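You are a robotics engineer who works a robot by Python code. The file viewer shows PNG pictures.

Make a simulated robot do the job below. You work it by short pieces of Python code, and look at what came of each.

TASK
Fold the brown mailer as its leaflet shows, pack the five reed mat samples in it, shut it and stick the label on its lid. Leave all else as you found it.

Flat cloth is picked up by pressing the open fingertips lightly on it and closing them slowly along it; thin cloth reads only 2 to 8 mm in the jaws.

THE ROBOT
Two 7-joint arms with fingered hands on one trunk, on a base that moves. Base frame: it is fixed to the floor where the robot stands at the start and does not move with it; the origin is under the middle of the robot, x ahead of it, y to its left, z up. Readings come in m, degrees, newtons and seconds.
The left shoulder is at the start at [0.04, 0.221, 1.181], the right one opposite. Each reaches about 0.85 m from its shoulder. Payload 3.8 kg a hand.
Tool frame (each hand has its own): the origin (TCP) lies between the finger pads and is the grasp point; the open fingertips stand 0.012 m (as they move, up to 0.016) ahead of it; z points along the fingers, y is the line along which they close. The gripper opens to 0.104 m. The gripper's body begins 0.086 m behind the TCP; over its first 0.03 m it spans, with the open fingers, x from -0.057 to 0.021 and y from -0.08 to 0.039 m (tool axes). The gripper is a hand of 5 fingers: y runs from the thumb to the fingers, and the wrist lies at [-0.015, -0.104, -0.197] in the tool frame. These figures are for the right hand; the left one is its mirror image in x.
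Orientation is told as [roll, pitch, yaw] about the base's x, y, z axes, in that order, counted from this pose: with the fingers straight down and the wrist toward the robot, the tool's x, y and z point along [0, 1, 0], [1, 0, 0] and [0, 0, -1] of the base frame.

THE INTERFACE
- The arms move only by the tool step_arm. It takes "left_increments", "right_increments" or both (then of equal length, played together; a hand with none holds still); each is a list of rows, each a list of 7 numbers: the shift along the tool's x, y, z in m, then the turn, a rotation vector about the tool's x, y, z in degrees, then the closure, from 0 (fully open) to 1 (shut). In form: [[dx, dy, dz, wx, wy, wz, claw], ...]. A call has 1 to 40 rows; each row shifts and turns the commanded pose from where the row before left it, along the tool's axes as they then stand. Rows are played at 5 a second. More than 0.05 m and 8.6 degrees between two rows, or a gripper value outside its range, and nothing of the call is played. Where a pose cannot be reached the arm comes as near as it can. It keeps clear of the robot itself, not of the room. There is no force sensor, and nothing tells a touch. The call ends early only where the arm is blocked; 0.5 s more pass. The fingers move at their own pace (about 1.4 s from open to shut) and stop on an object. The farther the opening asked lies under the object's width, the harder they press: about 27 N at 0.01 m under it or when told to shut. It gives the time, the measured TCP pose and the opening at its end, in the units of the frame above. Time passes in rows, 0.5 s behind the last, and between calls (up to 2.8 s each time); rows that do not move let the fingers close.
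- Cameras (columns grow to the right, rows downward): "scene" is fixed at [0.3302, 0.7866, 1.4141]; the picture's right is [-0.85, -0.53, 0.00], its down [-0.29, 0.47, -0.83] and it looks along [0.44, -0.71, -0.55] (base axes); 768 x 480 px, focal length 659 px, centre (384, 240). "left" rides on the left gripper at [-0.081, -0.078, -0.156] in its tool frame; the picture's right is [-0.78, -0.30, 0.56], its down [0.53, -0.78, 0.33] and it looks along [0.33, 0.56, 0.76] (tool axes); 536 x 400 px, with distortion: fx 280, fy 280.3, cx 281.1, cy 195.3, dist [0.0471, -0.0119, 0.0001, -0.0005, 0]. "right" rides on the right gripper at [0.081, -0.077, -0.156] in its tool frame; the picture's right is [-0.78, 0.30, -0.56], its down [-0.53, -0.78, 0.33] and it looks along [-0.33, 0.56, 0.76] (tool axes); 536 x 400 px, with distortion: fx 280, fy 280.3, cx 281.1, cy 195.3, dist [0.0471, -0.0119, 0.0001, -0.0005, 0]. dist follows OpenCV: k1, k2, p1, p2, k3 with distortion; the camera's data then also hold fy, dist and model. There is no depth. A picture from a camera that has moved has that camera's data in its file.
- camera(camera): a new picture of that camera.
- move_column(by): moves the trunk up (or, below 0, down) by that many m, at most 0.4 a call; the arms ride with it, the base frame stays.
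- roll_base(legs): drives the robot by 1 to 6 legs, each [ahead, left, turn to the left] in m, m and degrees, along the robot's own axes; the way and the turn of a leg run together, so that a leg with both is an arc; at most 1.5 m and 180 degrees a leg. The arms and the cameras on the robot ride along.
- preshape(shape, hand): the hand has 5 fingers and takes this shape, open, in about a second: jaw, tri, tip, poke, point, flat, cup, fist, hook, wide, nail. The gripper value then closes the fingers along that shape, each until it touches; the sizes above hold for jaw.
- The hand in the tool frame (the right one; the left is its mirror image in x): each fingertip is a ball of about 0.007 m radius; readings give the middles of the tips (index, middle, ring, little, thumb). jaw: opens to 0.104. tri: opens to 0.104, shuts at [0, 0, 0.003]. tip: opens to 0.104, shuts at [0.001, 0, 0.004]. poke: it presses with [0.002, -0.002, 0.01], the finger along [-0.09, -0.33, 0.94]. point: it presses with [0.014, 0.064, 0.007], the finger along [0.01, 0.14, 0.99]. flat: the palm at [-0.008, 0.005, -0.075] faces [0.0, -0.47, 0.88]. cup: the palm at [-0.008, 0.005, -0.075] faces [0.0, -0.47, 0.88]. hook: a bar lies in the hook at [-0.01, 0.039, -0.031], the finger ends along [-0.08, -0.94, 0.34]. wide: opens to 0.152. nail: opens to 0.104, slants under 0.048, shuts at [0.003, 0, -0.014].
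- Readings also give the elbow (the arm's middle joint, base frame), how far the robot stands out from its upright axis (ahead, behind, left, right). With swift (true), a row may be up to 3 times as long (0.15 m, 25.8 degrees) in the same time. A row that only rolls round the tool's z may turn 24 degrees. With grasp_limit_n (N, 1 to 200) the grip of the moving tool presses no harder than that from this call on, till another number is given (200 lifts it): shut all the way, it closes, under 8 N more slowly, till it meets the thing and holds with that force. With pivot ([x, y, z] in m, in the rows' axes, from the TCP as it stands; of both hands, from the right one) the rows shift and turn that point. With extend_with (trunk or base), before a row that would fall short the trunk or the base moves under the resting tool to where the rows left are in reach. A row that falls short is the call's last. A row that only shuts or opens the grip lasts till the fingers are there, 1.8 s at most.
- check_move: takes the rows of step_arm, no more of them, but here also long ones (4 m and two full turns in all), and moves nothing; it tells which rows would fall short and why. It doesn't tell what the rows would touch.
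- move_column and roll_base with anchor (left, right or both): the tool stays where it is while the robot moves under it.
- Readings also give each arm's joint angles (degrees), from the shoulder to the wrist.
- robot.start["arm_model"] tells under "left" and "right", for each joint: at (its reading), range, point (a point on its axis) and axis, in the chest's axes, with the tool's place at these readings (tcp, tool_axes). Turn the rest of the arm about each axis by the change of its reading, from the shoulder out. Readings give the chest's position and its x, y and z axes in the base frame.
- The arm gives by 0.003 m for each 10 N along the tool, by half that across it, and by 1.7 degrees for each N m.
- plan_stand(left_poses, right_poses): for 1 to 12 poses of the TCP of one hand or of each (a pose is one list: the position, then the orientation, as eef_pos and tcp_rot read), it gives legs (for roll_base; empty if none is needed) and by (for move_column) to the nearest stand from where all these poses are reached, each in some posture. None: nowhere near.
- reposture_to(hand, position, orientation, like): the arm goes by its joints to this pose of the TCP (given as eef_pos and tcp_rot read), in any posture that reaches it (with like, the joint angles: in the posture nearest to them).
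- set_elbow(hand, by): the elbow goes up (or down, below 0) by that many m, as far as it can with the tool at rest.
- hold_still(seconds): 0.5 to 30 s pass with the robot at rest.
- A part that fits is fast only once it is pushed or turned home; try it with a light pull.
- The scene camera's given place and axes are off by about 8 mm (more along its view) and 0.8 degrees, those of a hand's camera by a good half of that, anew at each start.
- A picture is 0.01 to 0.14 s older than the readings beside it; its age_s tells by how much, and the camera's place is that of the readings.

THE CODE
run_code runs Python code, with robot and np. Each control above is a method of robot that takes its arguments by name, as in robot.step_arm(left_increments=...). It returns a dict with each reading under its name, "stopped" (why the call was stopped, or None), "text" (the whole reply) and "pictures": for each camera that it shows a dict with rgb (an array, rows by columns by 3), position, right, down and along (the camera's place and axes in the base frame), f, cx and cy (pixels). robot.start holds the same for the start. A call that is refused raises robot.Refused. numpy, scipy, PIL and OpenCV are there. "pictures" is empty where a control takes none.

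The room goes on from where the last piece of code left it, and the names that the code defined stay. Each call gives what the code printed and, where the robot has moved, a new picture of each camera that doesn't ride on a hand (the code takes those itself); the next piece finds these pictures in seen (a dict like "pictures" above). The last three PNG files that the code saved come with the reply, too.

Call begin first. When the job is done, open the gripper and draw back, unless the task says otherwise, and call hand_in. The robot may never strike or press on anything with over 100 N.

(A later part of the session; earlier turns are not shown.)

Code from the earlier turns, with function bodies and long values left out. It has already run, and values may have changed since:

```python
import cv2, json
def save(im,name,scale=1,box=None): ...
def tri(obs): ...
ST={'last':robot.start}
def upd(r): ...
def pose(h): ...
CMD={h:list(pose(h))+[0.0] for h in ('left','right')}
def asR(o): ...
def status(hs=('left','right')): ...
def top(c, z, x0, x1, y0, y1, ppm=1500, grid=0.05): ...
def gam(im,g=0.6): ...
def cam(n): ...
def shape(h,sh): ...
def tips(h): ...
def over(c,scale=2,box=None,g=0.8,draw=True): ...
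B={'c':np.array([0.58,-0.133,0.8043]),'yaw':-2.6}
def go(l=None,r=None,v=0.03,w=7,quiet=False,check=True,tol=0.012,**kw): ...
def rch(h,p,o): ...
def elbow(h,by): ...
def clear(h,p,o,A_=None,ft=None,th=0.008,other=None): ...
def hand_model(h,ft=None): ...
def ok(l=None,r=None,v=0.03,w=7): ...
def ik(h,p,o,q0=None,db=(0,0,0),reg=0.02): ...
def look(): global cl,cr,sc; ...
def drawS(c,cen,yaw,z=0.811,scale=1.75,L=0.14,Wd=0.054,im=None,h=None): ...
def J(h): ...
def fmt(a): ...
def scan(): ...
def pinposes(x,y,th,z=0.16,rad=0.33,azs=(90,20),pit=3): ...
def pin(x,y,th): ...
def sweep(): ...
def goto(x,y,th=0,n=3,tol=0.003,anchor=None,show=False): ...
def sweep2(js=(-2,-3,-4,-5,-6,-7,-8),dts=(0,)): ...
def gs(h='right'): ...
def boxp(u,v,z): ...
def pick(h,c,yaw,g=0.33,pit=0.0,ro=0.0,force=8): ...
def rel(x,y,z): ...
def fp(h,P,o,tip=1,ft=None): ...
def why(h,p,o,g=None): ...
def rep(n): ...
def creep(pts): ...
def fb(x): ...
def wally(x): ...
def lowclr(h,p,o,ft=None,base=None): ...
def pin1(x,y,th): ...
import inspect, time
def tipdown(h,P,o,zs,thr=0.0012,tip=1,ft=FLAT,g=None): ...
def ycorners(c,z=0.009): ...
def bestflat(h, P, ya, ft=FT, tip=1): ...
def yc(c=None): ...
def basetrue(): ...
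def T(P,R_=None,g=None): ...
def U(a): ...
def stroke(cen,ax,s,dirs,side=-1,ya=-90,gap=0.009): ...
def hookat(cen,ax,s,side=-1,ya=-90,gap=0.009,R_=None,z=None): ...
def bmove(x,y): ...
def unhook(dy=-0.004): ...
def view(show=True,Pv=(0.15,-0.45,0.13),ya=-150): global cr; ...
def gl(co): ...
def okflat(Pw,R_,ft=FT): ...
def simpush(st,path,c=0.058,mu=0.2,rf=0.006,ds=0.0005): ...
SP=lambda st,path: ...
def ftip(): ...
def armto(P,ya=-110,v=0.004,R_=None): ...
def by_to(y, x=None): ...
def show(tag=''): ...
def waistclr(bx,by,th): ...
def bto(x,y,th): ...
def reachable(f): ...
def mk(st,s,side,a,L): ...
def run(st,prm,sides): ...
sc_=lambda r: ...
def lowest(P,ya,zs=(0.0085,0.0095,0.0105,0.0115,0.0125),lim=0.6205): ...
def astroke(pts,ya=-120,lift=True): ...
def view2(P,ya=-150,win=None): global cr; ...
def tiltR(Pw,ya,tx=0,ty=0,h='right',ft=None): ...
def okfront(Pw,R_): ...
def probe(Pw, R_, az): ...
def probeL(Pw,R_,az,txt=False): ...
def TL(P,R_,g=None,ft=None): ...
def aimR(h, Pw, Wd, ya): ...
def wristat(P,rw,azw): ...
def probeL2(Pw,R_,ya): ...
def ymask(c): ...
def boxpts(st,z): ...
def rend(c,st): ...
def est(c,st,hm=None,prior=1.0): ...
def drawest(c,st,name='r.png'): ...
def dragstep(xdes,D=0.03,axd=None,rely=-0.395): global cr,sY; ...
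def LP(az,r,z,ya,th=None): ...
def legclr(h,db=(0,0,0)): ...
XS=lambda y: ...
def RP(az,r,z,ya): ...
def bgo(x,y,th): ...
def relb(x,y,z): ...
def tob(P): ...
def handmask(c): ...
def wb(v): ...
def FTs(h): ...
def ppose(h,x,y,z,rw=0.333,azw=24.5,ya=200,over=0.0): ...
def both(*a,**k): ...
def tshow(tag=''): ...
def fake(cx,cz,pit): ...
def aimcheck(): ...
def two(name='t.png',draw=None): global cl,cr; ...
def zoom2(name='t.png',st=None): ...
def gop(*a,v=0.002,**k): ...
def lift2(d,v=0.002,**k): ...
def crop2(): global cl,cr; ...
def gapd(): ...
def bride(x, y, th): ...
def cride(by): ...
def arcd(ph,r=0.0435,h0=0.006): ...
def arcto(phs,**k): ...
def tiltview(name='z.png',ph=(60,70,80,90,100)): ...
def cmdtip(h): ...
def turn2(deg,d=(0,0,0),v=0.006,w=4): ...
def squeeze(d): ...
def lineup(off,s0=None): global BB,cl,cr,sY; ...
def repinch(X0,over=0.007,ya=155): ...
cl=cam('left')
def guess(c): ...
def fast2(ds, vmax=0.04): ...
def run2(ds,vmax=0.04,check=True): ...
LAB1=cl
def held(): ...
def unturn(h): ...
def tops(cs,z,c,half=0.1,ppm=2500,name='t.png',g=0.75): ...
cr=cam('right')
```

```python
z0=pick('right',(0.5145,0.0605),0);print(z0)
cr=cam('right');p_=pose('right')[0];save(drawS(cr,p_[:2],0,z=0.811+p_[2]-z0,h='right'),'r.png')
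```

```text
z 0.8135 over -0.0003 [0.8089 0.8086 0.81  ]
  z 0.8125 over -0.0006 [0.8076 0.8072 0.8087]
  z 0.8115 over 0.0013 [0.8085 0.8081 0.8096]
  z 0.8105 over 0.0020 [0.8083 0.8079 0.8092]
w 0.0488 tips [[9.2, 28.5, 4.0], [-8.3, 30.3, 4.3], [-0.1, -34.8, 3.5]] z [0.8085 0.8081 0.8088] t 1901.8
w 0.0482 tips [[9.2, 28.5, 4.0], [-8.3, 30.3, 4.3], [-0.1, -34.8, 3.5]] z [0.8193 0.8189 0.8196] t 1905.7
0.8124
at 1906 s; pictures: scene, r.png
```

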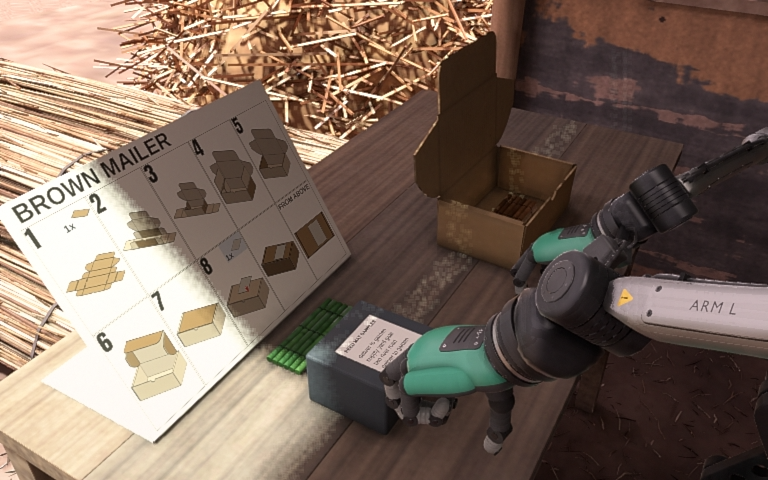

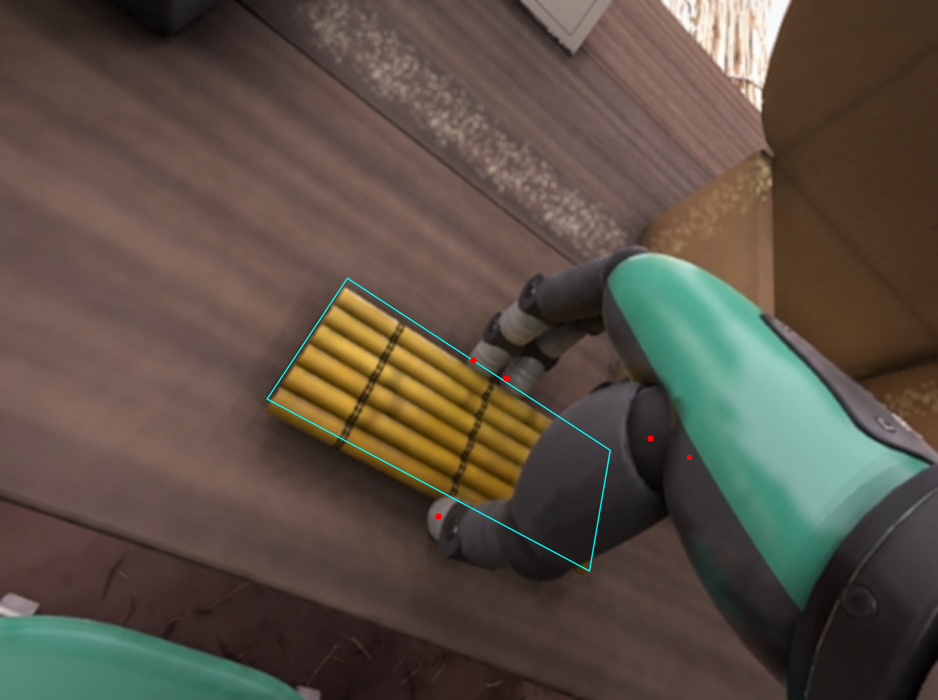

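```python
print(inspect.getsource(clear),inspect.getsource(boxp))
def pack(h,zrel,via):
    k='r' if h=='right' else 'l';o=[0,0,B['yaw'] if isinstance(B,dict) and 'yaw' in B else 0];G=lambda w,**kw: go(**{k:w},quiet=True,**kw)
    t=boxp(3,0,0)
    G([(list(v)+[0.826],o,None) for v in via],v=0.012);gs(h)
    G([([0.52,t[1],0.90],o,None),([0.545,t[1],0.918],o,None),([t[0],t[1],0.918],o,None)],v=0.012);gs(h)
    G([([t[0],t[1],zrel+0.015],o,None)],v=0.008);G([([t[0],t[1],zrel],o,None)],v=0.003);gs(h);print(pose(h)[0])
print(B)
for z in (0.918,0.88,0.8335): print(z,clear('right',np.r_[boxp(3,0,0)[:2],z],[0,0,0]))
```

```text
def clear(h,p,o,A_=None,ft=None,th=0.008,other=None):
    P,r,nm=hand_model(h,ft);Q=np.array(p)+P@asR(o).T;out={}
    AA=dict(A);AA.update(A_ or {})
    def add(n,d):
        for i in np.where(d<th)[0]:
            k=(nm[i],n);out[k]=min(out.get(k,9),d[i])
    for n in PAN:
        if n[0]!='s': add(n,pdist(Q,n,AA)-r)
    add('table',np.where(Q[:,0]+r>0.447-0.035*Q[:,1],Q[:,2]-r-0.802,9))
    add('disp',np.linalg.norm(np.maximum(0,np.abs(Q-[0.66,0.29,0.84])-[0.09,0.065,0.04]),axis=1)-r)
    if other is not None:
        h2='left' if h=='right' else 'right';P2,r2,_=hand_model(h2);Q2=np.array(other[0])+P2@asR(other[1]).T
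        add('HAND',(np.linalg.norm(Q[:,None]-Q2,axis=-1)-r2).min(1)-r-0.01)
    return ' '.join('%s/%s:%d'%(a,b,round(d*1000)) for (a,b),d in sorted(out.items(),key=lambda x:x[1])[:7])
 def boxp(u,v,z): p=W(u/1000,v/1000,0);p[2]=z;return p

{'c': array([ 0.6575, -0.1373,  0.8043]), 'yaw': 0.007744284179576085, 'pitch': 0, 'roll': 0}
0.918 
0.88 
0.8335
at 1906 s; pictures: none, as the robot has not moved
```

```python
pack('right',0.8345,[(0.52,0.02),(0.52,-0.137)])
cr=cam('right');save(over(cr,1.75),'r.png')
```

```text
w 0.0483 tips [[9.2, 28.5, 4.0], [-9.2, 28.5, 3.5], [-0.1, -34.8, 3.5]] z [0.8209 0.8213 0.8212] t 1909.8
w 0.0478 tips [[9.2, 28.5, 4.0], [-9.2, 28.5, 3.5], [-0.1, -34.8, 3.5]] z [0.913  0.9135 0.9135] t 1914.3
w 0.0483 tips [[9.2, 28.5, 4.0], [-8.2, 29.2, 2.8], [0.3, -34.8, 3.9]] z [0.8302 0.8313 0.8301] t 1917.8
[ 0.6608 -0.1344  0.8341]
at 1918 s; pictures: scene, r.png
```

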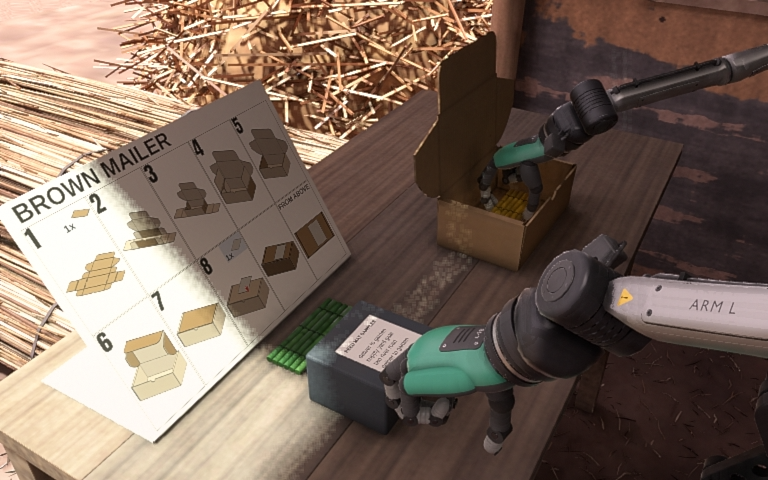

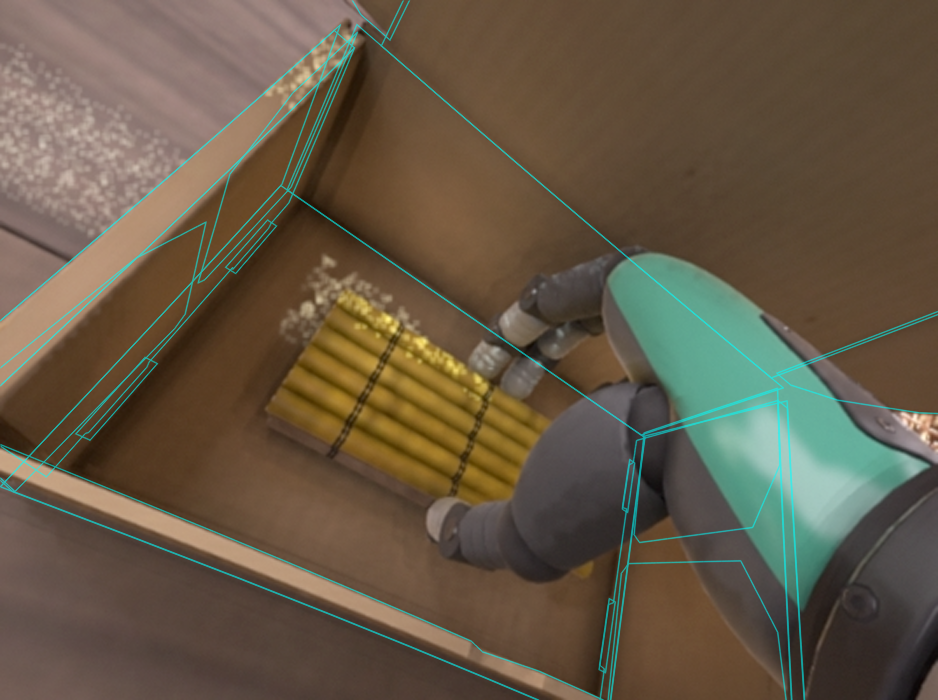

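```python
def release(h):
    k='r' if h=='right' else 'l';G=lambda w,**kw: go(**{k:w},quiet=True,**kw)
    G([(CMD[h][0]+[0,0,-0.001],None,None)]);G([(None,None,0.40)]);upd(robot.hold_still(seconds=0.7));gs(h)
    p=CMD[h][0];G([(p+[0,0,0.02],None,None)],v=0.005);G([([p[0],p[1],0.925],None,None),([0.55,p[1],0.94],None,None)],v=0.015)
release('right')
cr=cam('right');save(over(cr,1.5),'r.png')
go(r=[([0.50,-0.25,0.94],[0,0,0],0.33)],v=0.02)
go(l=[([0.56,0.40,0.96],[0,0,0],None)],v=0.02,quiet=True);elbow('left',-0.15);elbow('left',-0.1)
```

```text
w 0.0628 tips [[8.6, 37.4, 4.1], [-8.8, 37.6, 3.8], [0.5, -38.6, 3.6]] z [0.8288 0.829  0.8291] t 1920.5
right [ 0.5    -0.2479  0.9399] [0.2, -0.2, -0.1] w 0.0692 err [ 0.      0.0021 -0.0001] rot err 0.3 J [11.7, 84.0, -50.4, 131.5, 18.1, -48.5, 74.2]
None [0.1836, 0.5444, 1.2943]
left [0.559  0.4015 0.9596] [0.1, -0.1, 0.1] w 0.069 err [-0.001   0.0015 -0.0004] rot err 0.2 J [95.0, 91.6, -121.1, 119.5, 45.5, -37.8, 50.2]
None [0.1836, 0.5444, 1.2943]
left [0.559  0.4013 0.9592] [0.0, -0.1, 0.1] w 0.069 err [-0.001   0.0013 -0.0008] rot err 0.1 J [95.0, 91.6, -121.1, 119.5, 45.5, -37.7, 50.3]
at 1932 s; pictures: scene, r.png
```

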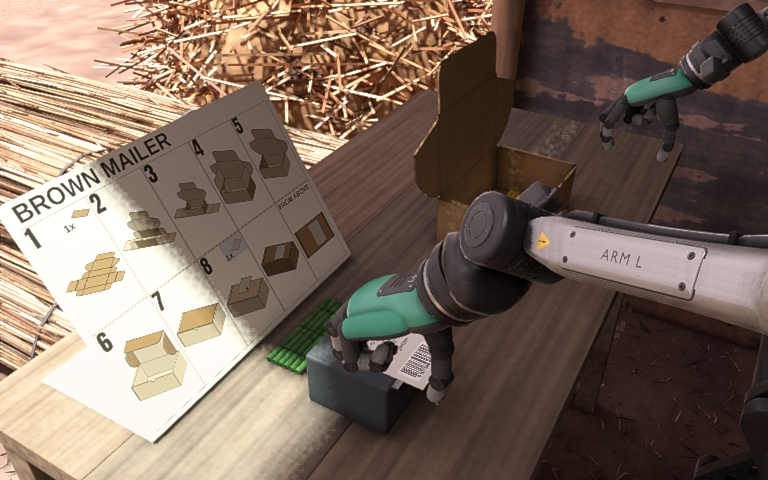

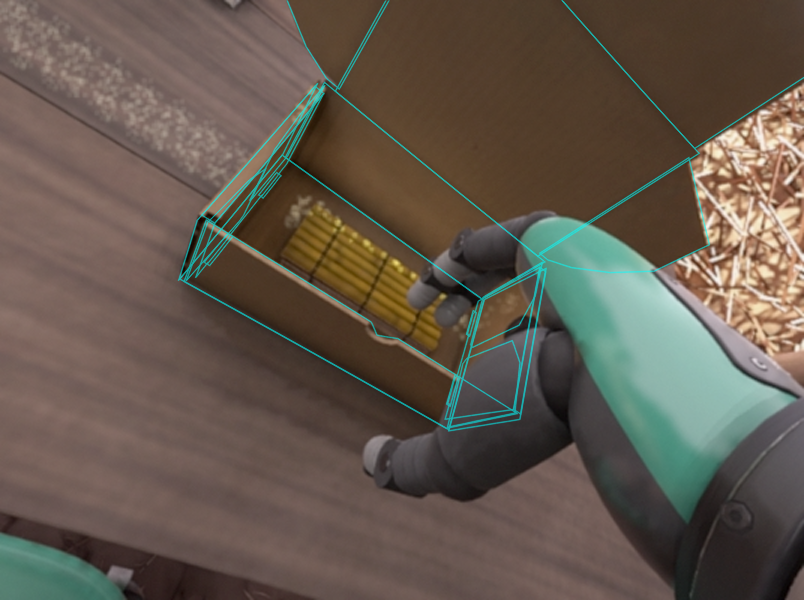

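```python
elbow('right',-0.12)
go(l=[([0.66,0.30,0.97],[0,0,0],None)],v=0.02);elbow('left',-0.15)
cl=cam('left');sc=cam('scene');save(gam(cl['rgb'],0.8),'l.png',1.75);tops([cl,sc],0.81,(0.75,0.27),half=0.14,ppm=2400)
```

```text
None [0.1964, -0.4813, 1.2811]
right [ 0.5002 -0.2467  0.9403] [0.2, -0.1, 0.0] w 0.0692 err [0.0002 0.0033 0.0003] rot err 0.2 J [23.7, 87.8, -59.3, 134.9, 21.7, -49.2, 74.5]
left [0.6602 0.3016 0.9694] [0.1, 0.1, 0.2] w 0.069 err [ 0.0002  0.0016 -0.0006] rot err 0.2 J [92.5, 62.9, -117.3, 105.5, 46.0, -43.0, 66.8]
None [0.2672, 0.4788, 1.1595]
left [0.6601 0.302  0.969 ] [0.0, 0.0, 0.2] w 0.069 err [ 0.0001  0.002  -0.001 ] rot err 0.2 J [27.2, 54.2, -36.8, 105.5, 36.3, -63.4, 38.3]
at 1938 s; pictures: scene, l.png, t.png
```

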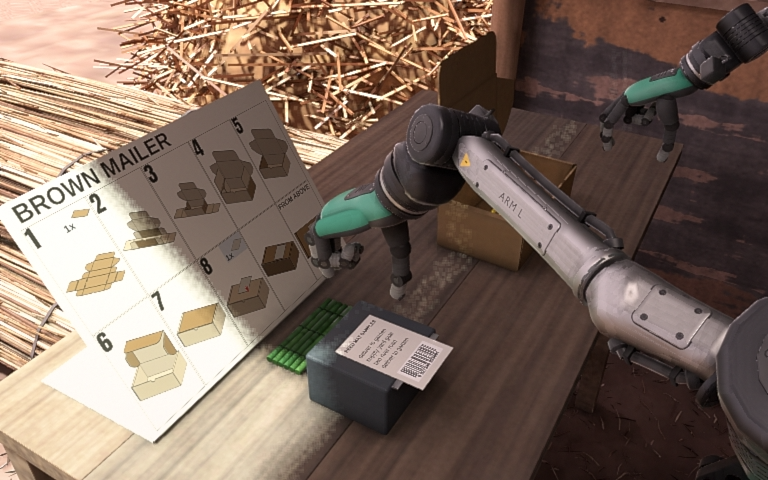

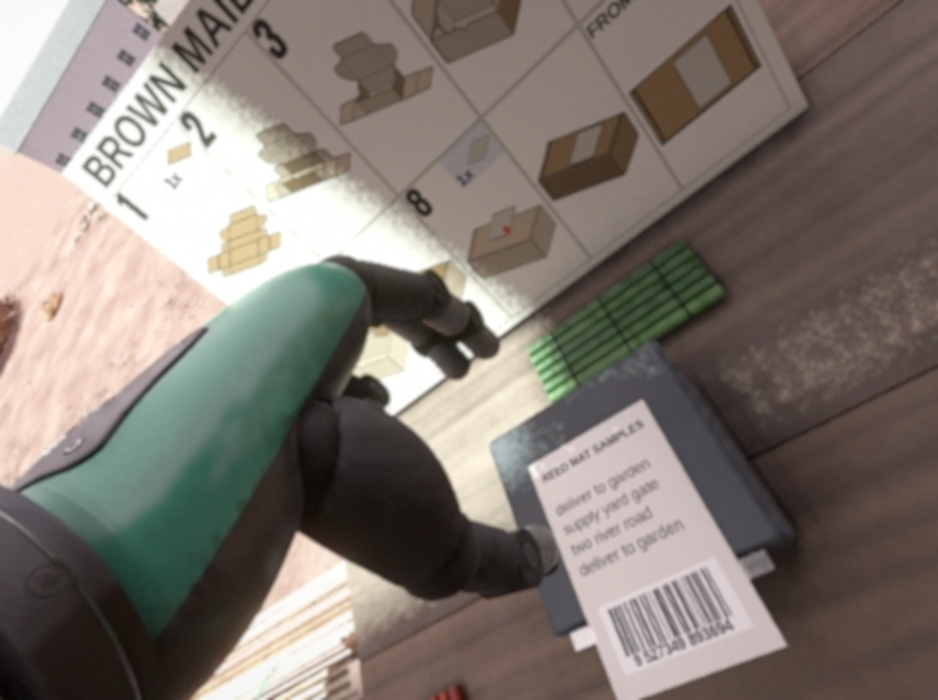

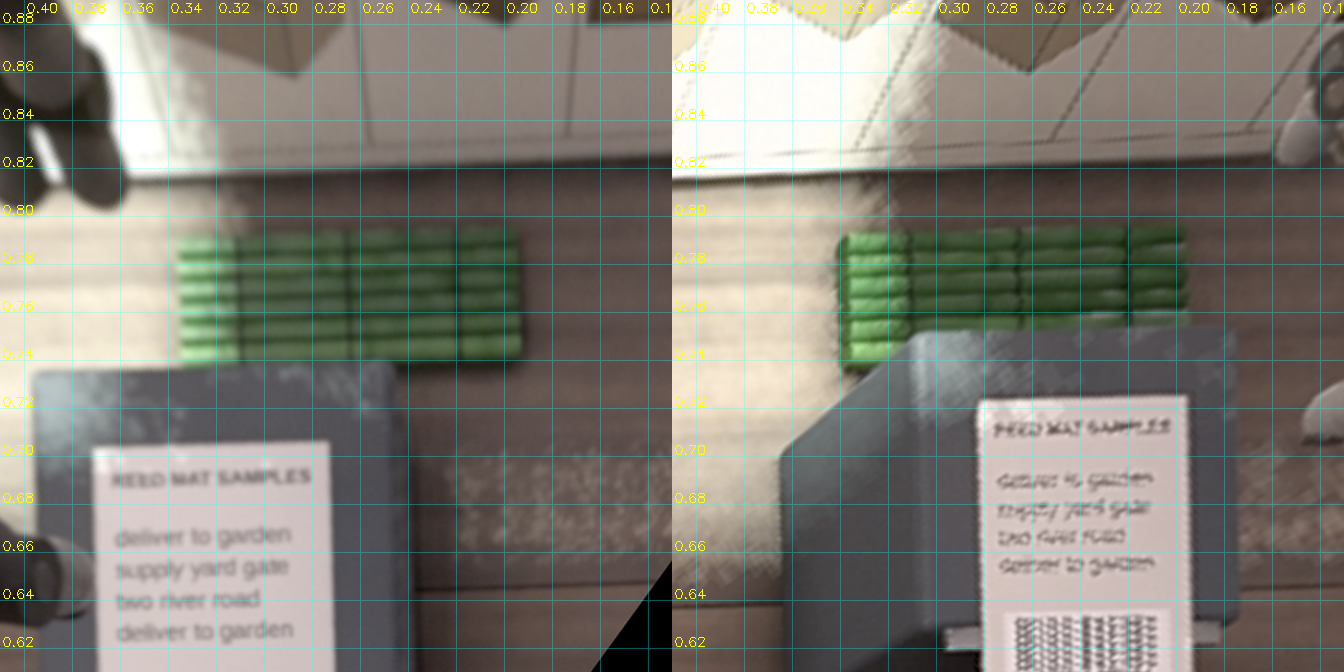

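```python
LAB2=cl;SC2=sc
s=1.75;f_=lambda u,v:((u+0.5)/s-0.5,(v+0.5)/s-0.5)
def corners_label(c):
    im=c['rgb'].astype(int);m=((im.min(2)>135)&(np.abs(im[...,0]-im[...,2])<40)).astype(np.uint8)
    return m
save(np.hstack([cv2.resize(SC2['rgb'][290:440,295:465],None,fx=5,fy=5,interpolation=cv2.INTER_CUBIC)]),'s.png')
save(cv2.resize(LAB1['rgb'][130:330,345:536],None,fx=4,fy=4,interpolation=cv2.INTER_CUBIC),'l.png')
```

```text
at 1938 s; pictures: s.png, l.png
```

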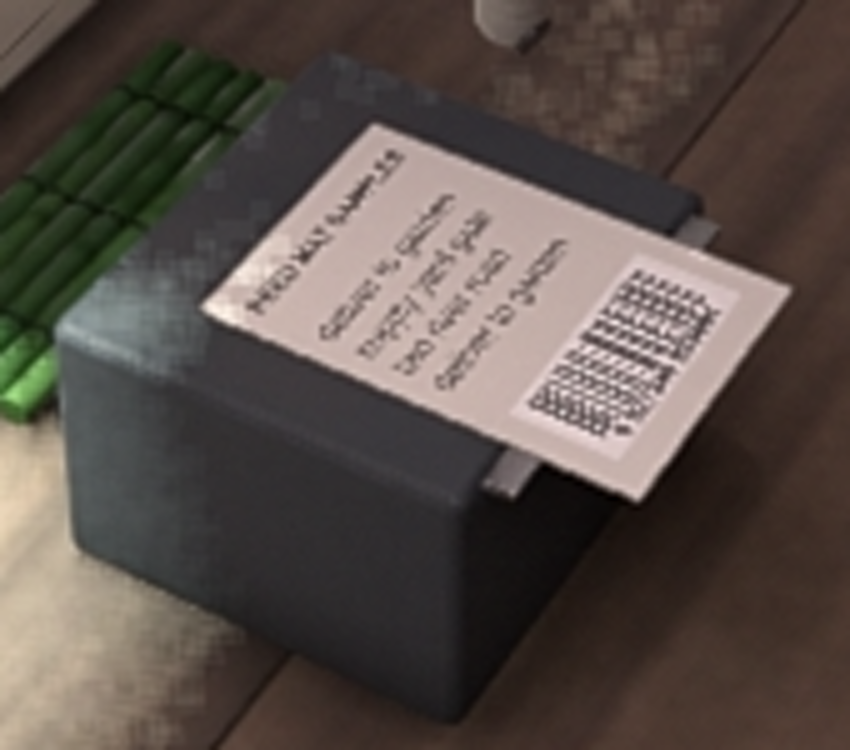

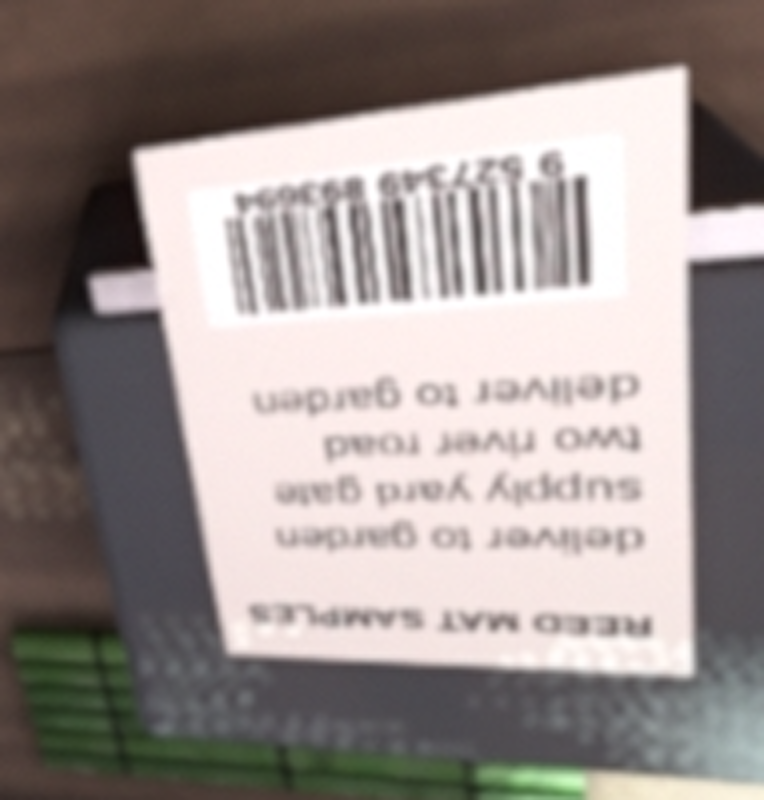

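```python
fs=lambda u,v:((u+0.5)/5-0.5+295,(v+0.5)/5-0.5+290);f1=lambda u,v:((u+0.5)/4-0.5+345,(v+0.5)/4-0.5+130)
LC={}
for nm_,obs in {'far-right':[(SC2,fs(374,123)),(LAB1,f1(228,655)),(LAB2,f_(641,400))],'far-left':[(SC2,fs(201,307)),(LAB1,f1(694,678)),(LAB2,f_(528,467))],
  'near-right':[(SC2,fs(794,288)),(LAB1,f1(133,150)),(LAB2,f_(788,644))],'near-left':[(SC2,fs(639,502)),(LAB1,f1(687,64))],
  'bar-right':[(SC2,fs(720,228)),(LAB1,f1(88,273)),(LAB2,f_(775,568))],'bar-left':[(SC2,fs(513,498)),(LAB2,f_(578,650))],
  'disp far-right':[(SC2,fs(332,52)),(LAB2,f_(655,340))],'disp far-left':[(SC2,fs(56,328)),(LAB2,f_(490,440))],
  'leaf top-left':[(SC2,(0,207)),(LAB2,f_(60,175))],'leaf bot-right':[(SC2,(352,259)),(LAB2,f_(807,105))]}.items():
    P_,e=tri(obs);LC[nm_]=P_;print(nm_,P_.round(4),e)
def clear2(h,p,o,g):
    ft=np.array(ST['last'][h+'_fingertips']);P,r,nm=hand_model(h,ft);Q=np.array(p)+P@asR(o).T
    d=np.linalg.norm(np.maximum(0,np.abs(Q-[0.655,0.2975,0.838])-[0.052,0.064,0.038]),axis=1)-r
    n_=np.array([-np.cos(np.radians(25)),0,np.sin(np.radians(25))]);dl=(Q-[0.82,0.27,0.803])@n_-r
    return ('disp',round(d.min()*1000),nm[d.argmin()]),('leaf',round(dl.min()*1000),nm[dl.argmin()])
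for y in (0.265,0.25,0.235,0.22,0.21):
    print(y,[(pi,clear2('left',[0.766,y,0.8115],[0,pi,1.5],0.33)) for pi in (0,6,12)])
```

```text
far-right [0.6801 0.2615 0.877 ] [0.001, 0.0015, 0.001]
far-left [0.6781 0.3383 0.8773] [0.0012, 0.0012, 0.0005]
near-right [0.5643 0.2579 0.8758] [0.0014, 0.0019, 0.0006]
near-left [0.5622 0.3355 0.8755] [0.0016, 0.0016]
bar-right [0.5893 0.2468 0.874 ] [0.0018, 0.0024, 0.001]
bar-left [0.5875 0.3482 0.875 ] [0.0007, 0.0007]
disp far-right [0.7076 0.2405 0.8742] [0.0001, 0.0001]
disp far-left [0.7062 0.3588 0.8745] [0.0003, 0.0003]
leaf top-left [0.9571 0.5103 1.0713] [0.0016, 0.0016]
leaf bot-right [0.8372 0.0797 0.7949] [0.0034, 0.0034]
0.265 [(0, (('disp', 4, 'thumb1'), ('leaf', 3, 'middle2'))), (6, (('disp', 7, 'thumb2'), ('leaf', -1, 'middle2'))), (12, (('disp', 9, 'thumb3'), ('leaf', -4, 'middle2')))]
0.25 [(0, (('disp', 4, 'thumb1'), ('leaf', 3, 'middle2'))), (6, (('disp', 7, 'thumb2'), ('leaf', -1, 'middle2'))), (12, (('disp', 9, 'thumb3'), ('leaf', -4, 'middle2')))]
0.235 [(0, (('disp', 5, 'thumb1'), ('leaf', 3, 'middle2'))), (6, (('disp', 8, 'thumb2'), ('leaf', -1, 'middle2'))), (12, (('disp', 9, 'thumb3'), ('leaf', -4, 'middle2')))]
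0.22 [(0, (('disp', 13, 'thumb1'), ('leaf', 3, 'middle2'))), (6, (('disp', 15, 'thumb3'), ('leaf', -1, 'middle2'))), (12, (('disp', 15, 'thumb3'), ('leaf', -4, 'middle2')))]
0.21 [(0, (('disp', 21, 'thumb1'), ('leaf', 3, 'middle2'))), (6, (('disp', 22, 'thumb3'), ('leaf', -1, 'middle2'))), (12, (('disp', 23, 'thumb3'), ('leaf', -4, 'middle2')))]
at 1938 s; pictures: none, as the robot has not moved
```

```python
go(l=[([0.66,0.22,0.96],[0,0,1.5],0.35)],r=[([0.48,-0.27,0.92],[0,0,0],None)],v=0.02,quiet=True)
print(goto(0.19,0.03,0))
go(l=[([0.764,0.218,0.93],[0,0,1.5],0.35),([0.765,0.218,0.845],[0,0,1.5],0.35)],v=0.012)
cl=cam('left');save(drawS(cl,(0.766,0.265),1.6,h='left'),'l.png')
```

```text
[0.1909, 0.0287, -0.1]
left [0.7612 0.2189 0.8461] [-0.1, 0.1, 1.5] w 0.0679 err [-0.0038  0.0009  0.0011] rot err 0.1 J [33.3, 27.4, -46.5, 71.2, 19.4, -50.4, 39.2]
at 1945 s; pictures: scene, l.png
```

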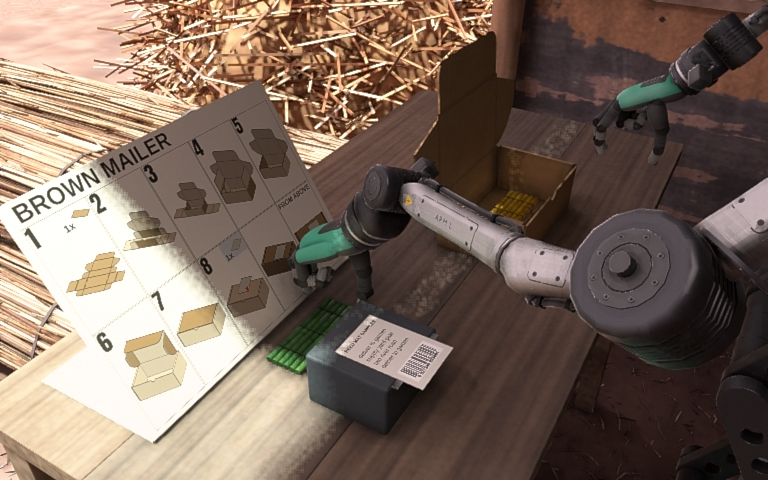

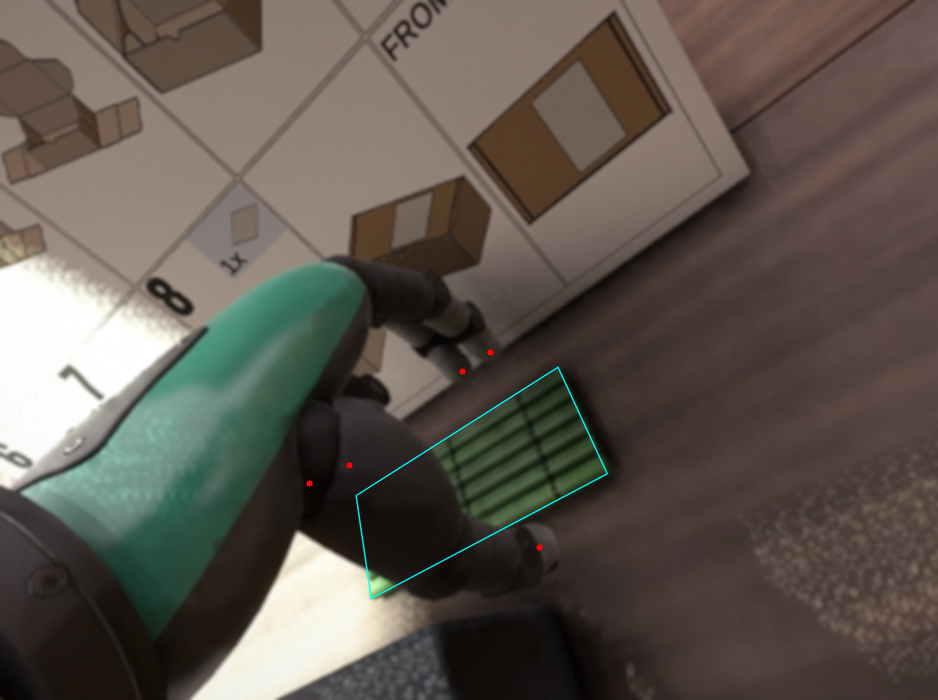

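```python
def pick2(h,c,yaw,g=0.33,force=8,lift=True,ro=0.0,pit=0.0):
    k='r' if h=='right' else 'l';o=[ro,pit,yaw];G=lambda w,**kw: go(**{k:w},quiet=True,**kw)
    a=aimcheck()[h];CMD[h][0]=CMD[h][0]+a
    G([([c[0],c[1],0.824],o,g)],v=0.008);G([([c[0],c[1],0.817],o,g)],v=0.004)
    for z in np.arange(0.8135,0.8075,-0.001):
        G([([c[0],c[1],z],None,None)]);d=pose(h)[0][2]-z;print('  z %.4f over %.4f'%(z,d),tips(h)[[0,1,4],2].round(4))
        if d>0.0016: break
    if not lift: G([(CMD[h][0]+[0,0,0.0025],None,None)])
    G([(None,None,1.0)],grasp_limit_n=force);upd(robot.hold_still(seconds=1.0));gs(h);z0=pose(h)[0][2];print(pose(h)[0])
    if lift: G([(CMD[h][0]+[0,0,0.012],None,None)],v=0.004);upd(robot.hold_still(seconds=2.0));gs(h)
    return z0
print(aimcheck())
pick2('left',(0.766,0.218),1.5,g=0.35,lift=False,force=6)
go(l=[(CMD['left'][0]+[-0.002,-0.04,0],None,None),(CMD['left'][0]+[-0.012,-0.09,0],[0,0,0],None)],v=0.006,quiet=True);gs('left')
go(l=[(None,None,0.35)],quiet=True);upd(robot.hold_still(seconds=0.5))
go(l=[(CMD['left'][0]+[0,0,0.025],None,None),([0.754,0.175,0.845],None,None)],v=0.008,quiet=True)
cl=cam('left');save(drawS(cl,(0.754,0.175),0,h='left'),'l.png');tops([cl,cam('scene')],0.81,(0.75,0.175),ppm=3000)
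```

```text
{'left': array([-0.0029,  0.0005,  0.0014]), 'right': array([-0.0025,  0.0005,  0.001 ])}
  z 0.8135 over 0.0007 [0.8097 0.8102 0.8115]
  z 0.8125 over 0.0006 [0.8086 0.8091 0.8104]
  z 0.8115 over -0.0002 [0.8068 0.8073 0.8086]
  z 0.8105 over 0.0005 [0.8065 0.8071 0.8083]
  z 0.8095 over 0.0026 [0.8077 0.8083 0.809 ]
w 0.0491 tips [[-8.9, 30.8, 4.1], [8.1, 31.2, 3.6], [0.3, -33.7, 3.3]] z [0.8086 0.8091 0.8092] t 1951.4
[0.7669 0.2182 0.8126]
w 0.0494 tips [[-7.4, 31.2, 4.7], [8.0, 31.2, 3.0], [-0.6, -34.3, 2.9]] z [0.8075 0.8092 0.8091] t 1955.1
at 1960 s; pictures: scene, l.png, t.png
```

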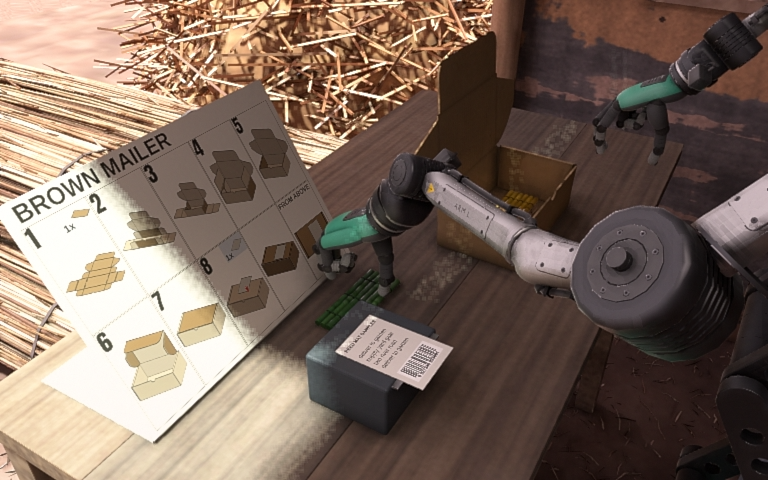

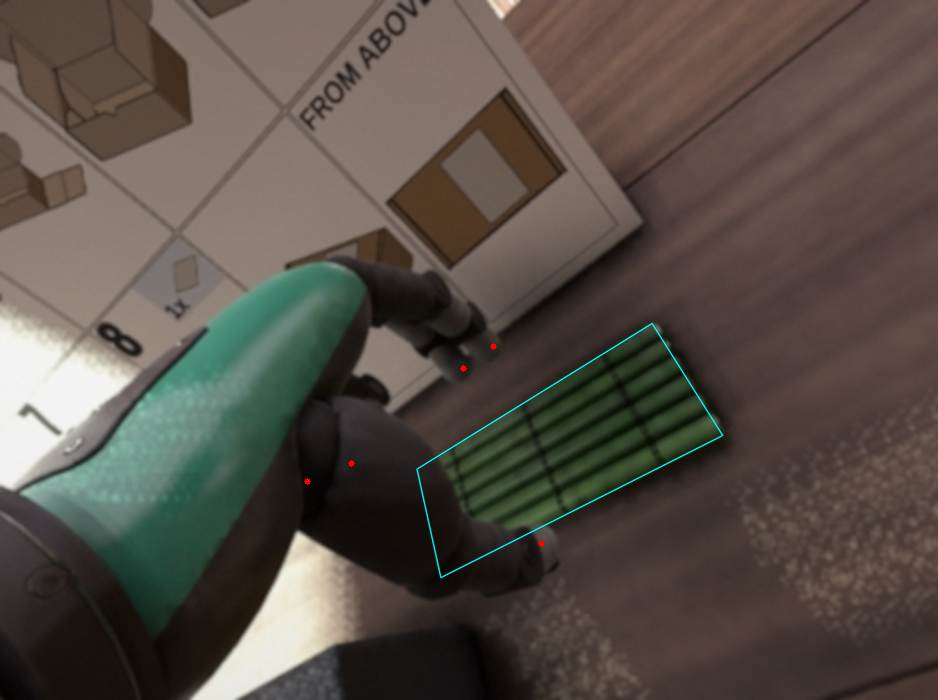

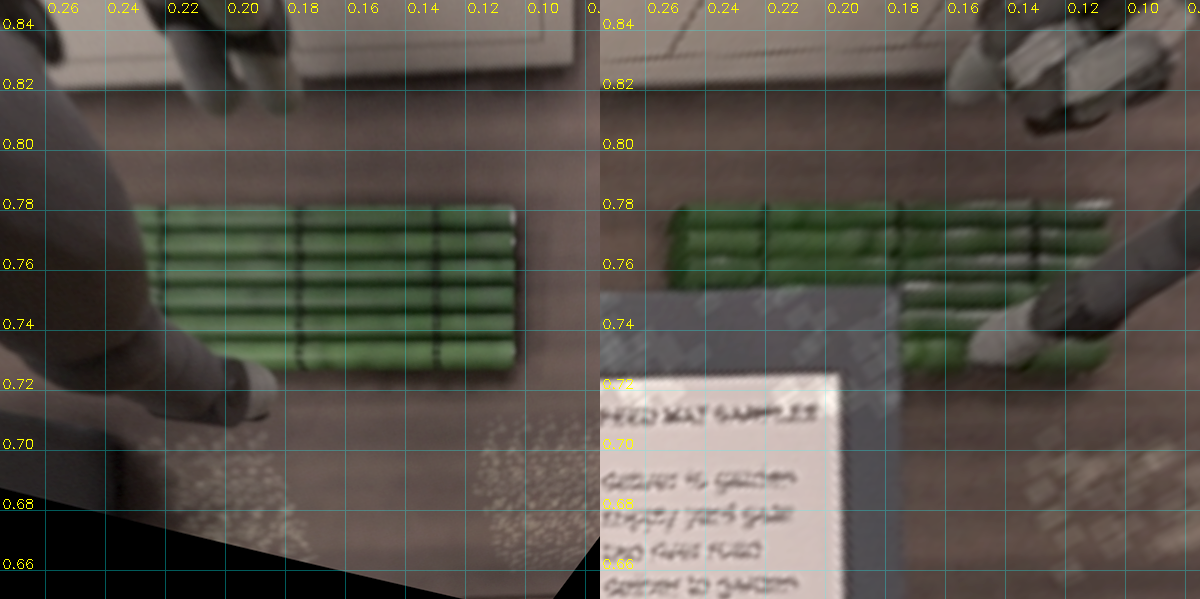

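```python
go(r=[([0.52,-0.45,0.90],[0,0,0],None)],v=0.02);print(ST['last']['right_elbow'])
t=boxp(3,0,0)
path=[([0.745,0.135,0.826],[0,0,0],None),([0.54,0.125,0.826],[0,0,0],None),([0.52,0.06,0.826],[0,0,0],None),([0.52,t[1],0.826],[0,0,0],None),([0.52,t[1],0.90],[0,0,0],None),([0.545,t[1],0.918],[0,0,0],None),([t[0],t[1],0.918],[0,0,0],None),([t[0],t[1],0.8425],[0,0,0],None)]
print(ok(l=path,v=0.02),[clear('left',w[0],w[1]) for w in path],rch('left',*path[-1][:2]))
```

```text
right [ 0.5186 -0.4484  0.9   ] [-0.3, -0.4, 0.1] w 0.0692 err [-0.0014  0.0016  0.    ] rot err 0.5 J [15.3, 99.2, -65.5, 107.4, 10.8, -8.9, 82.8]
[0.2067, -0.4845, 1.3538]
True ['', '', '', 'middle1/F:5 middle2/F:5 middle3/F:6', '', '', '', ''] 0.59
at 1963 s; pictures: scene
```

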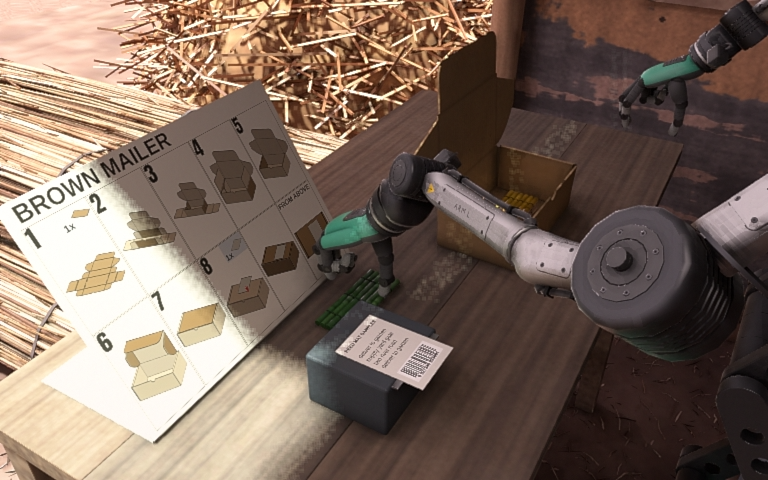

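```python
src=inspect.getsource(pack).replace("[0.52,t[1],0.90]","[0.513,t[1],0.90]");exec(src)
pick2('left',(0.754,0.175),0)
if not 0.045<ST['last']['left_grip_width']<0.053: raise Exception('grip')
pack('left',0.8435,[(0.745,0.135),(0.54,0.125),(0.513,0.06),(0.513,-0.137)])
cl=cam('left');save(over(cl,1.5),'l.png')
```

```text
z 0.8135 over 0.0001 [0.8089 0.8109 0.8102]
  z 0.8125 over 0.0000 [0.8078 0.8099 0.8091]
  z 0.8115 over 0.0005 [0.8073 0.8094 0.8086]
  z 0.8105 over 0.0014 [0.8073 0.8081 0.8084]
  z 0.8095 over 0.0023 [0.8074 0.8082 0.8081]
w 0.0476 tips [[-8.8, 27.7, 3.8], [9.0, 29.4, 3.8], [-0.2, -36.3, 2.7]] z [0.8083 0.8084 0.8091] t 1968.6
[0.7546 0.1754 0.812 ]
w 0.0476 tips [[-8.8, 27.7, 3.8], [9.0, 29.4, 3.8], [-0.2, -36.3, 2.7]] z [0.8169 0.8169 0.8178] t 1971.7
w 0.0473 tips [[-9.2, 28.2, 4.0], [9.0, 29.4, 3.8], [-0.6, -36.3, 2.9]] z [0.8225 0.8227 0.8234] t 1981.6
w 0.0477 tips [[-9.2, 28.2, 4.0], [9.0, 29.4, 3.8], [-0.6, -36.3, 2.9]] z [0.9136 0.9139 0.9146] t 1986.3
w 0.0478 tips [[-9.2, 28.2, 4.0], [9.0, 29.4, 3.8], [-1.2, -35.9, 2.3]] z [0.8386 0.8389 0.8402] t 1989.8
[ 0.6617 -0.1363  0.8426]
at 1990 s; pictures: scene, l.png
```

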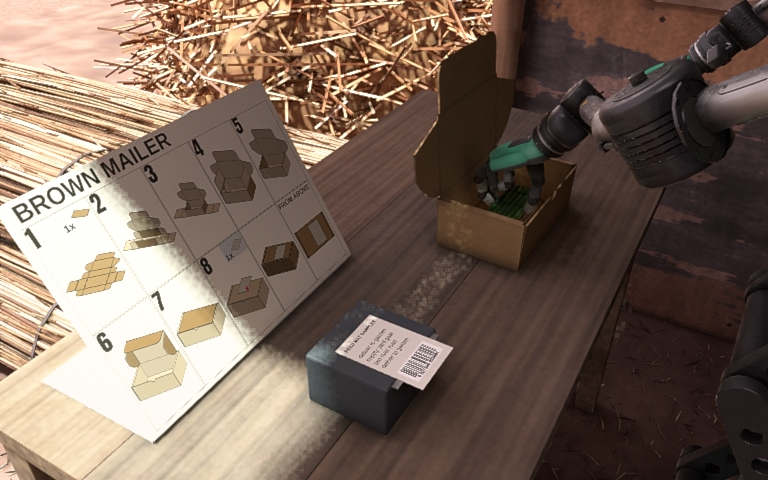

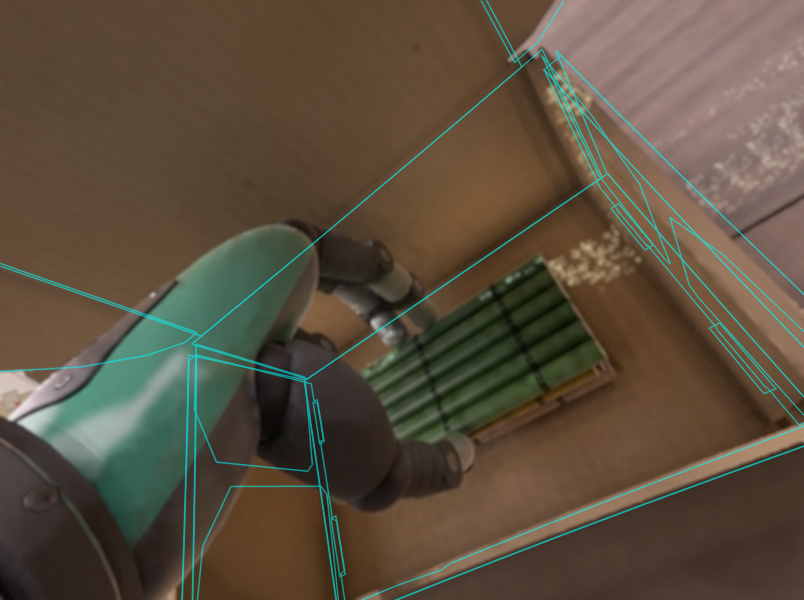

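```python
release('left')
path=[([0.50,0.05,0.95],[0,0,0],0.33),([0.50,0.30,0.95],[0,0,30],0.33),([0.524,0.495,0.90],[0,0,94.7],0.33)]
print(ok(l=path,v=0.025),ik('left',[0.524,0.495,0.8115],[0,0,94.7]),ik('left',[0.524,0.495,0.8115],[0,0,-85.3]))
go(l=path[:2],v=0.025);print(ST['last']['left_elbow'])
```

```text
w 0.0616 tips [[-9.0, 38.2, 3.7], [8.8, 37.9, 3.9], [0.0, -39.3, 2.8]] z [0.839  0.8388 0.8397] t 1992.4
True (array([ -0.3467,  51.468 , -26.7169,  92.3129,  14.0764, -87.8131, 120.8999]), np.float64(0.03473673390495788), np.float64(27.186890545816482)) (array([ 47.3294,  66.2523, -92.3692,  54.438 , -35.5727,  62.1415,  52.9375]), np.float64(0.12980586659491425), np.float64(52.43802987264761))
left [0.4995 0.3003 0.9487] [-0.4, 0.0, 29.9] w 0.0681 err [-0.0005  0.0003 -0.0013] rot err 0.4 J [43.6, 79.5, -86.1, 139.5, 13.2, -78.3, 107.5]
[0.2603, 0.5301, 1.273]
at 2001 s; pictures: scene
```

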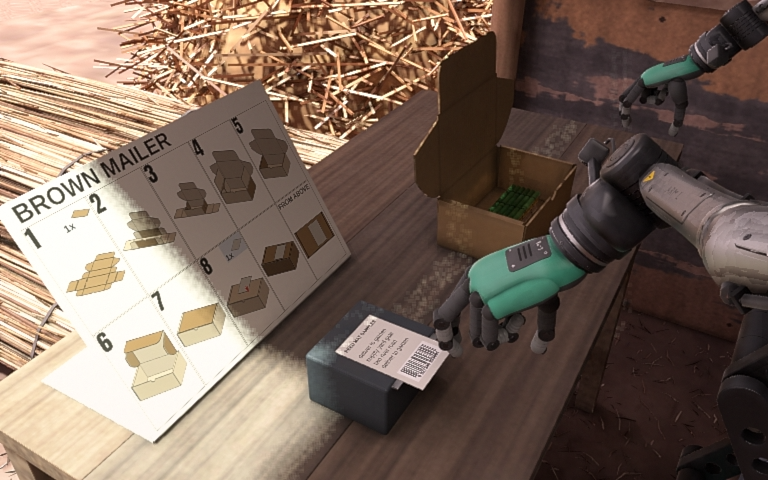

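```python
print(goto(0.11,0.03,0,anchor='both'));elbow('left',-0.12);elbow('right',-0.12)
go(l=[([0.524,0.495,0.91],[0,0,94.7],0.33)],v=0.02);print(ST['last']['left_elbow'])
cl=cam('left');save(drawS(cl,(0.524,0.495),94.7,h='left'),'l.png');tops([cl],0.81,(0.524,0.495),ppm=3000)
```

```text
[0.1124, 0.0293, 0.0]
None [0.1525, 0.4721, 1.1412]
left [0.5001 0.2999 0.9489] [-0.3, 0.1, 30.1] w 0.0681 err [-0.001   0.0009 -0.0007] rot err 0.1 J [0.9, 51.7, -26.4, 126.1, 9.8, -84.1, 74.0]
None [0.0901, -0.4337, 1.1666]
right [ 0.5183 -0.4499  0.9009] [-0.1, -0.2, 0.2] w 0.0692 err [0.     0.0003 0.0003] rot err 0.1 J [-19.5, 55.0, 9.5, 95.2, 56.9, -43.4, -2.2]
left [0.5254 0.4954 0.9101] [0.1, 0.1, 94.4] w 0.0681 err [0.0014 0.0004 0.0001] rot err 0.3 J [10.7, 40.2, -12.9, 91.8, 5.2, -101.7, 100.5]
[0.1903, 0.4329, 1.111]
at 2009 s; pictures: scene, l.png, t.png
```

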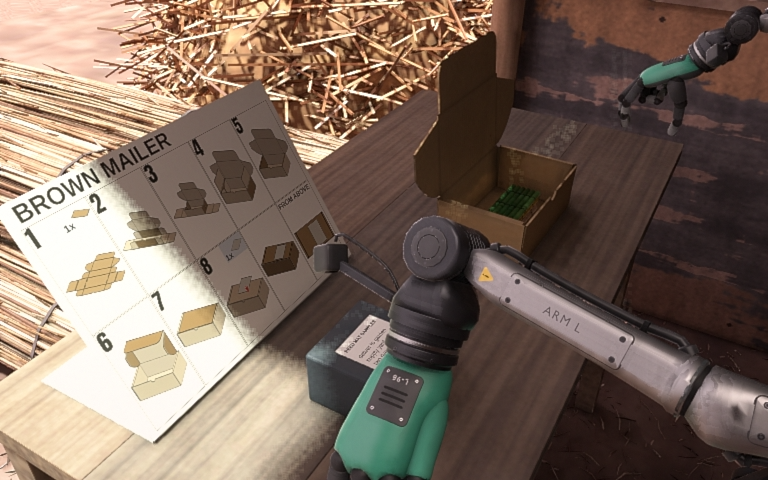

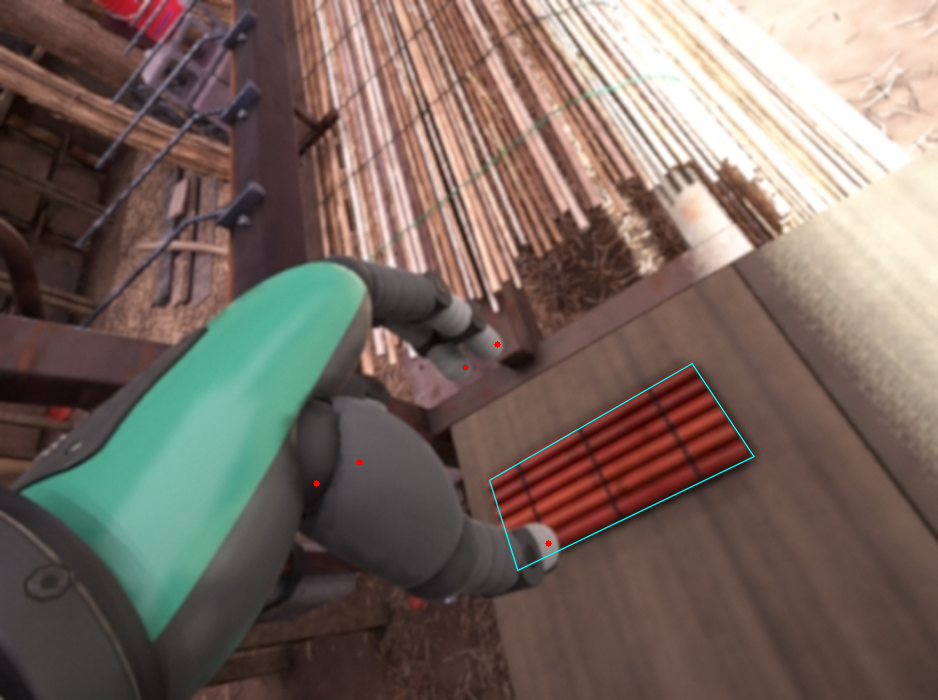

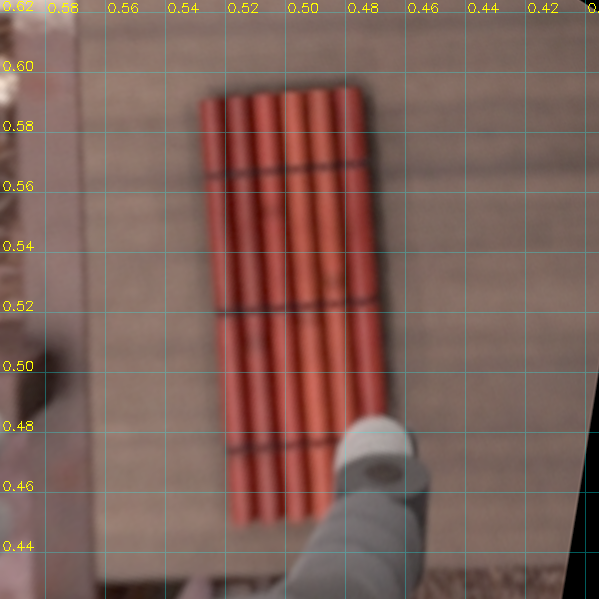

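```python
t=boxp(3,0,0)
path=[([0.515,0.48,0.826],[0,0,70],None),([0.50,0.46,0.826],[0,0,30],None),([0.488,0.43,0.826],[0,0,0],None),([0.488,0.15,0.826],[0,0,0],None),([0.513,0.06,0.826],[0,0,0],None),([0.513,t[1],0.826],[0,0,0],None),([0.513,t[1],0.90],[0,0,0],None),([t[0],t[1],0.918],[0,0,0],None),([t[0],t[1],0.8515],[0,0,0],None)]
print([ok(l=path[:k],v=0.03) for k in (3,6,9)],rch('left',*path[-1][:2]))
go(l=[([0.522,0.496,0.84],[0,0,94.6],0.33)],v=0.015,quiet=True)
pick2('left',(0.522,0.496),94.6)
if not 0.045<ST['last']['left_grip_width']<0.053: raise Exception('grip')
go(l=path[:4],v=0.012,w=6,quiet=True);gs('left');print(J('left'))
cl=cam('left');p_=pose('left')[0];save(drawS(cl,p_[:2],0,z=0.825,h='left',scale=1.3),'l.png')
```

```text
[True, True, False] 0.638
  z 0.8135 over 0.0004 [0.8101 0.8096 0.8113]
  z 0.8125 over 0.0016 [0.8103 0.8098 0.8115]
w 0.0488 tips [[-9.2, 32.1, 4.2], [8.5, 31.9, 3.8], [0.7, -33.1, 3.2]] z [0.8097 0.8101 0.8111] t 2016.5
[0.5208 0.4959 0.8141]
w 0.0374 tips [[-8.6, 25.2, 3.9], [8.9, 27.4, 4.1], [0.5, -25.9, 3.4]] z [0.8205 0.8203 0.8212] t 2019.4
Traceback (most recent call last):
  File "code308", line 6, in <module>
    if not 0.045<ST['last']['left_grip_width']<0.053: raise Exception('grip')
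                                                      ^^^^^^^^^^^^^^^^^^^^^^^
Exception: grip
at 2019 s; pictures: scene
```

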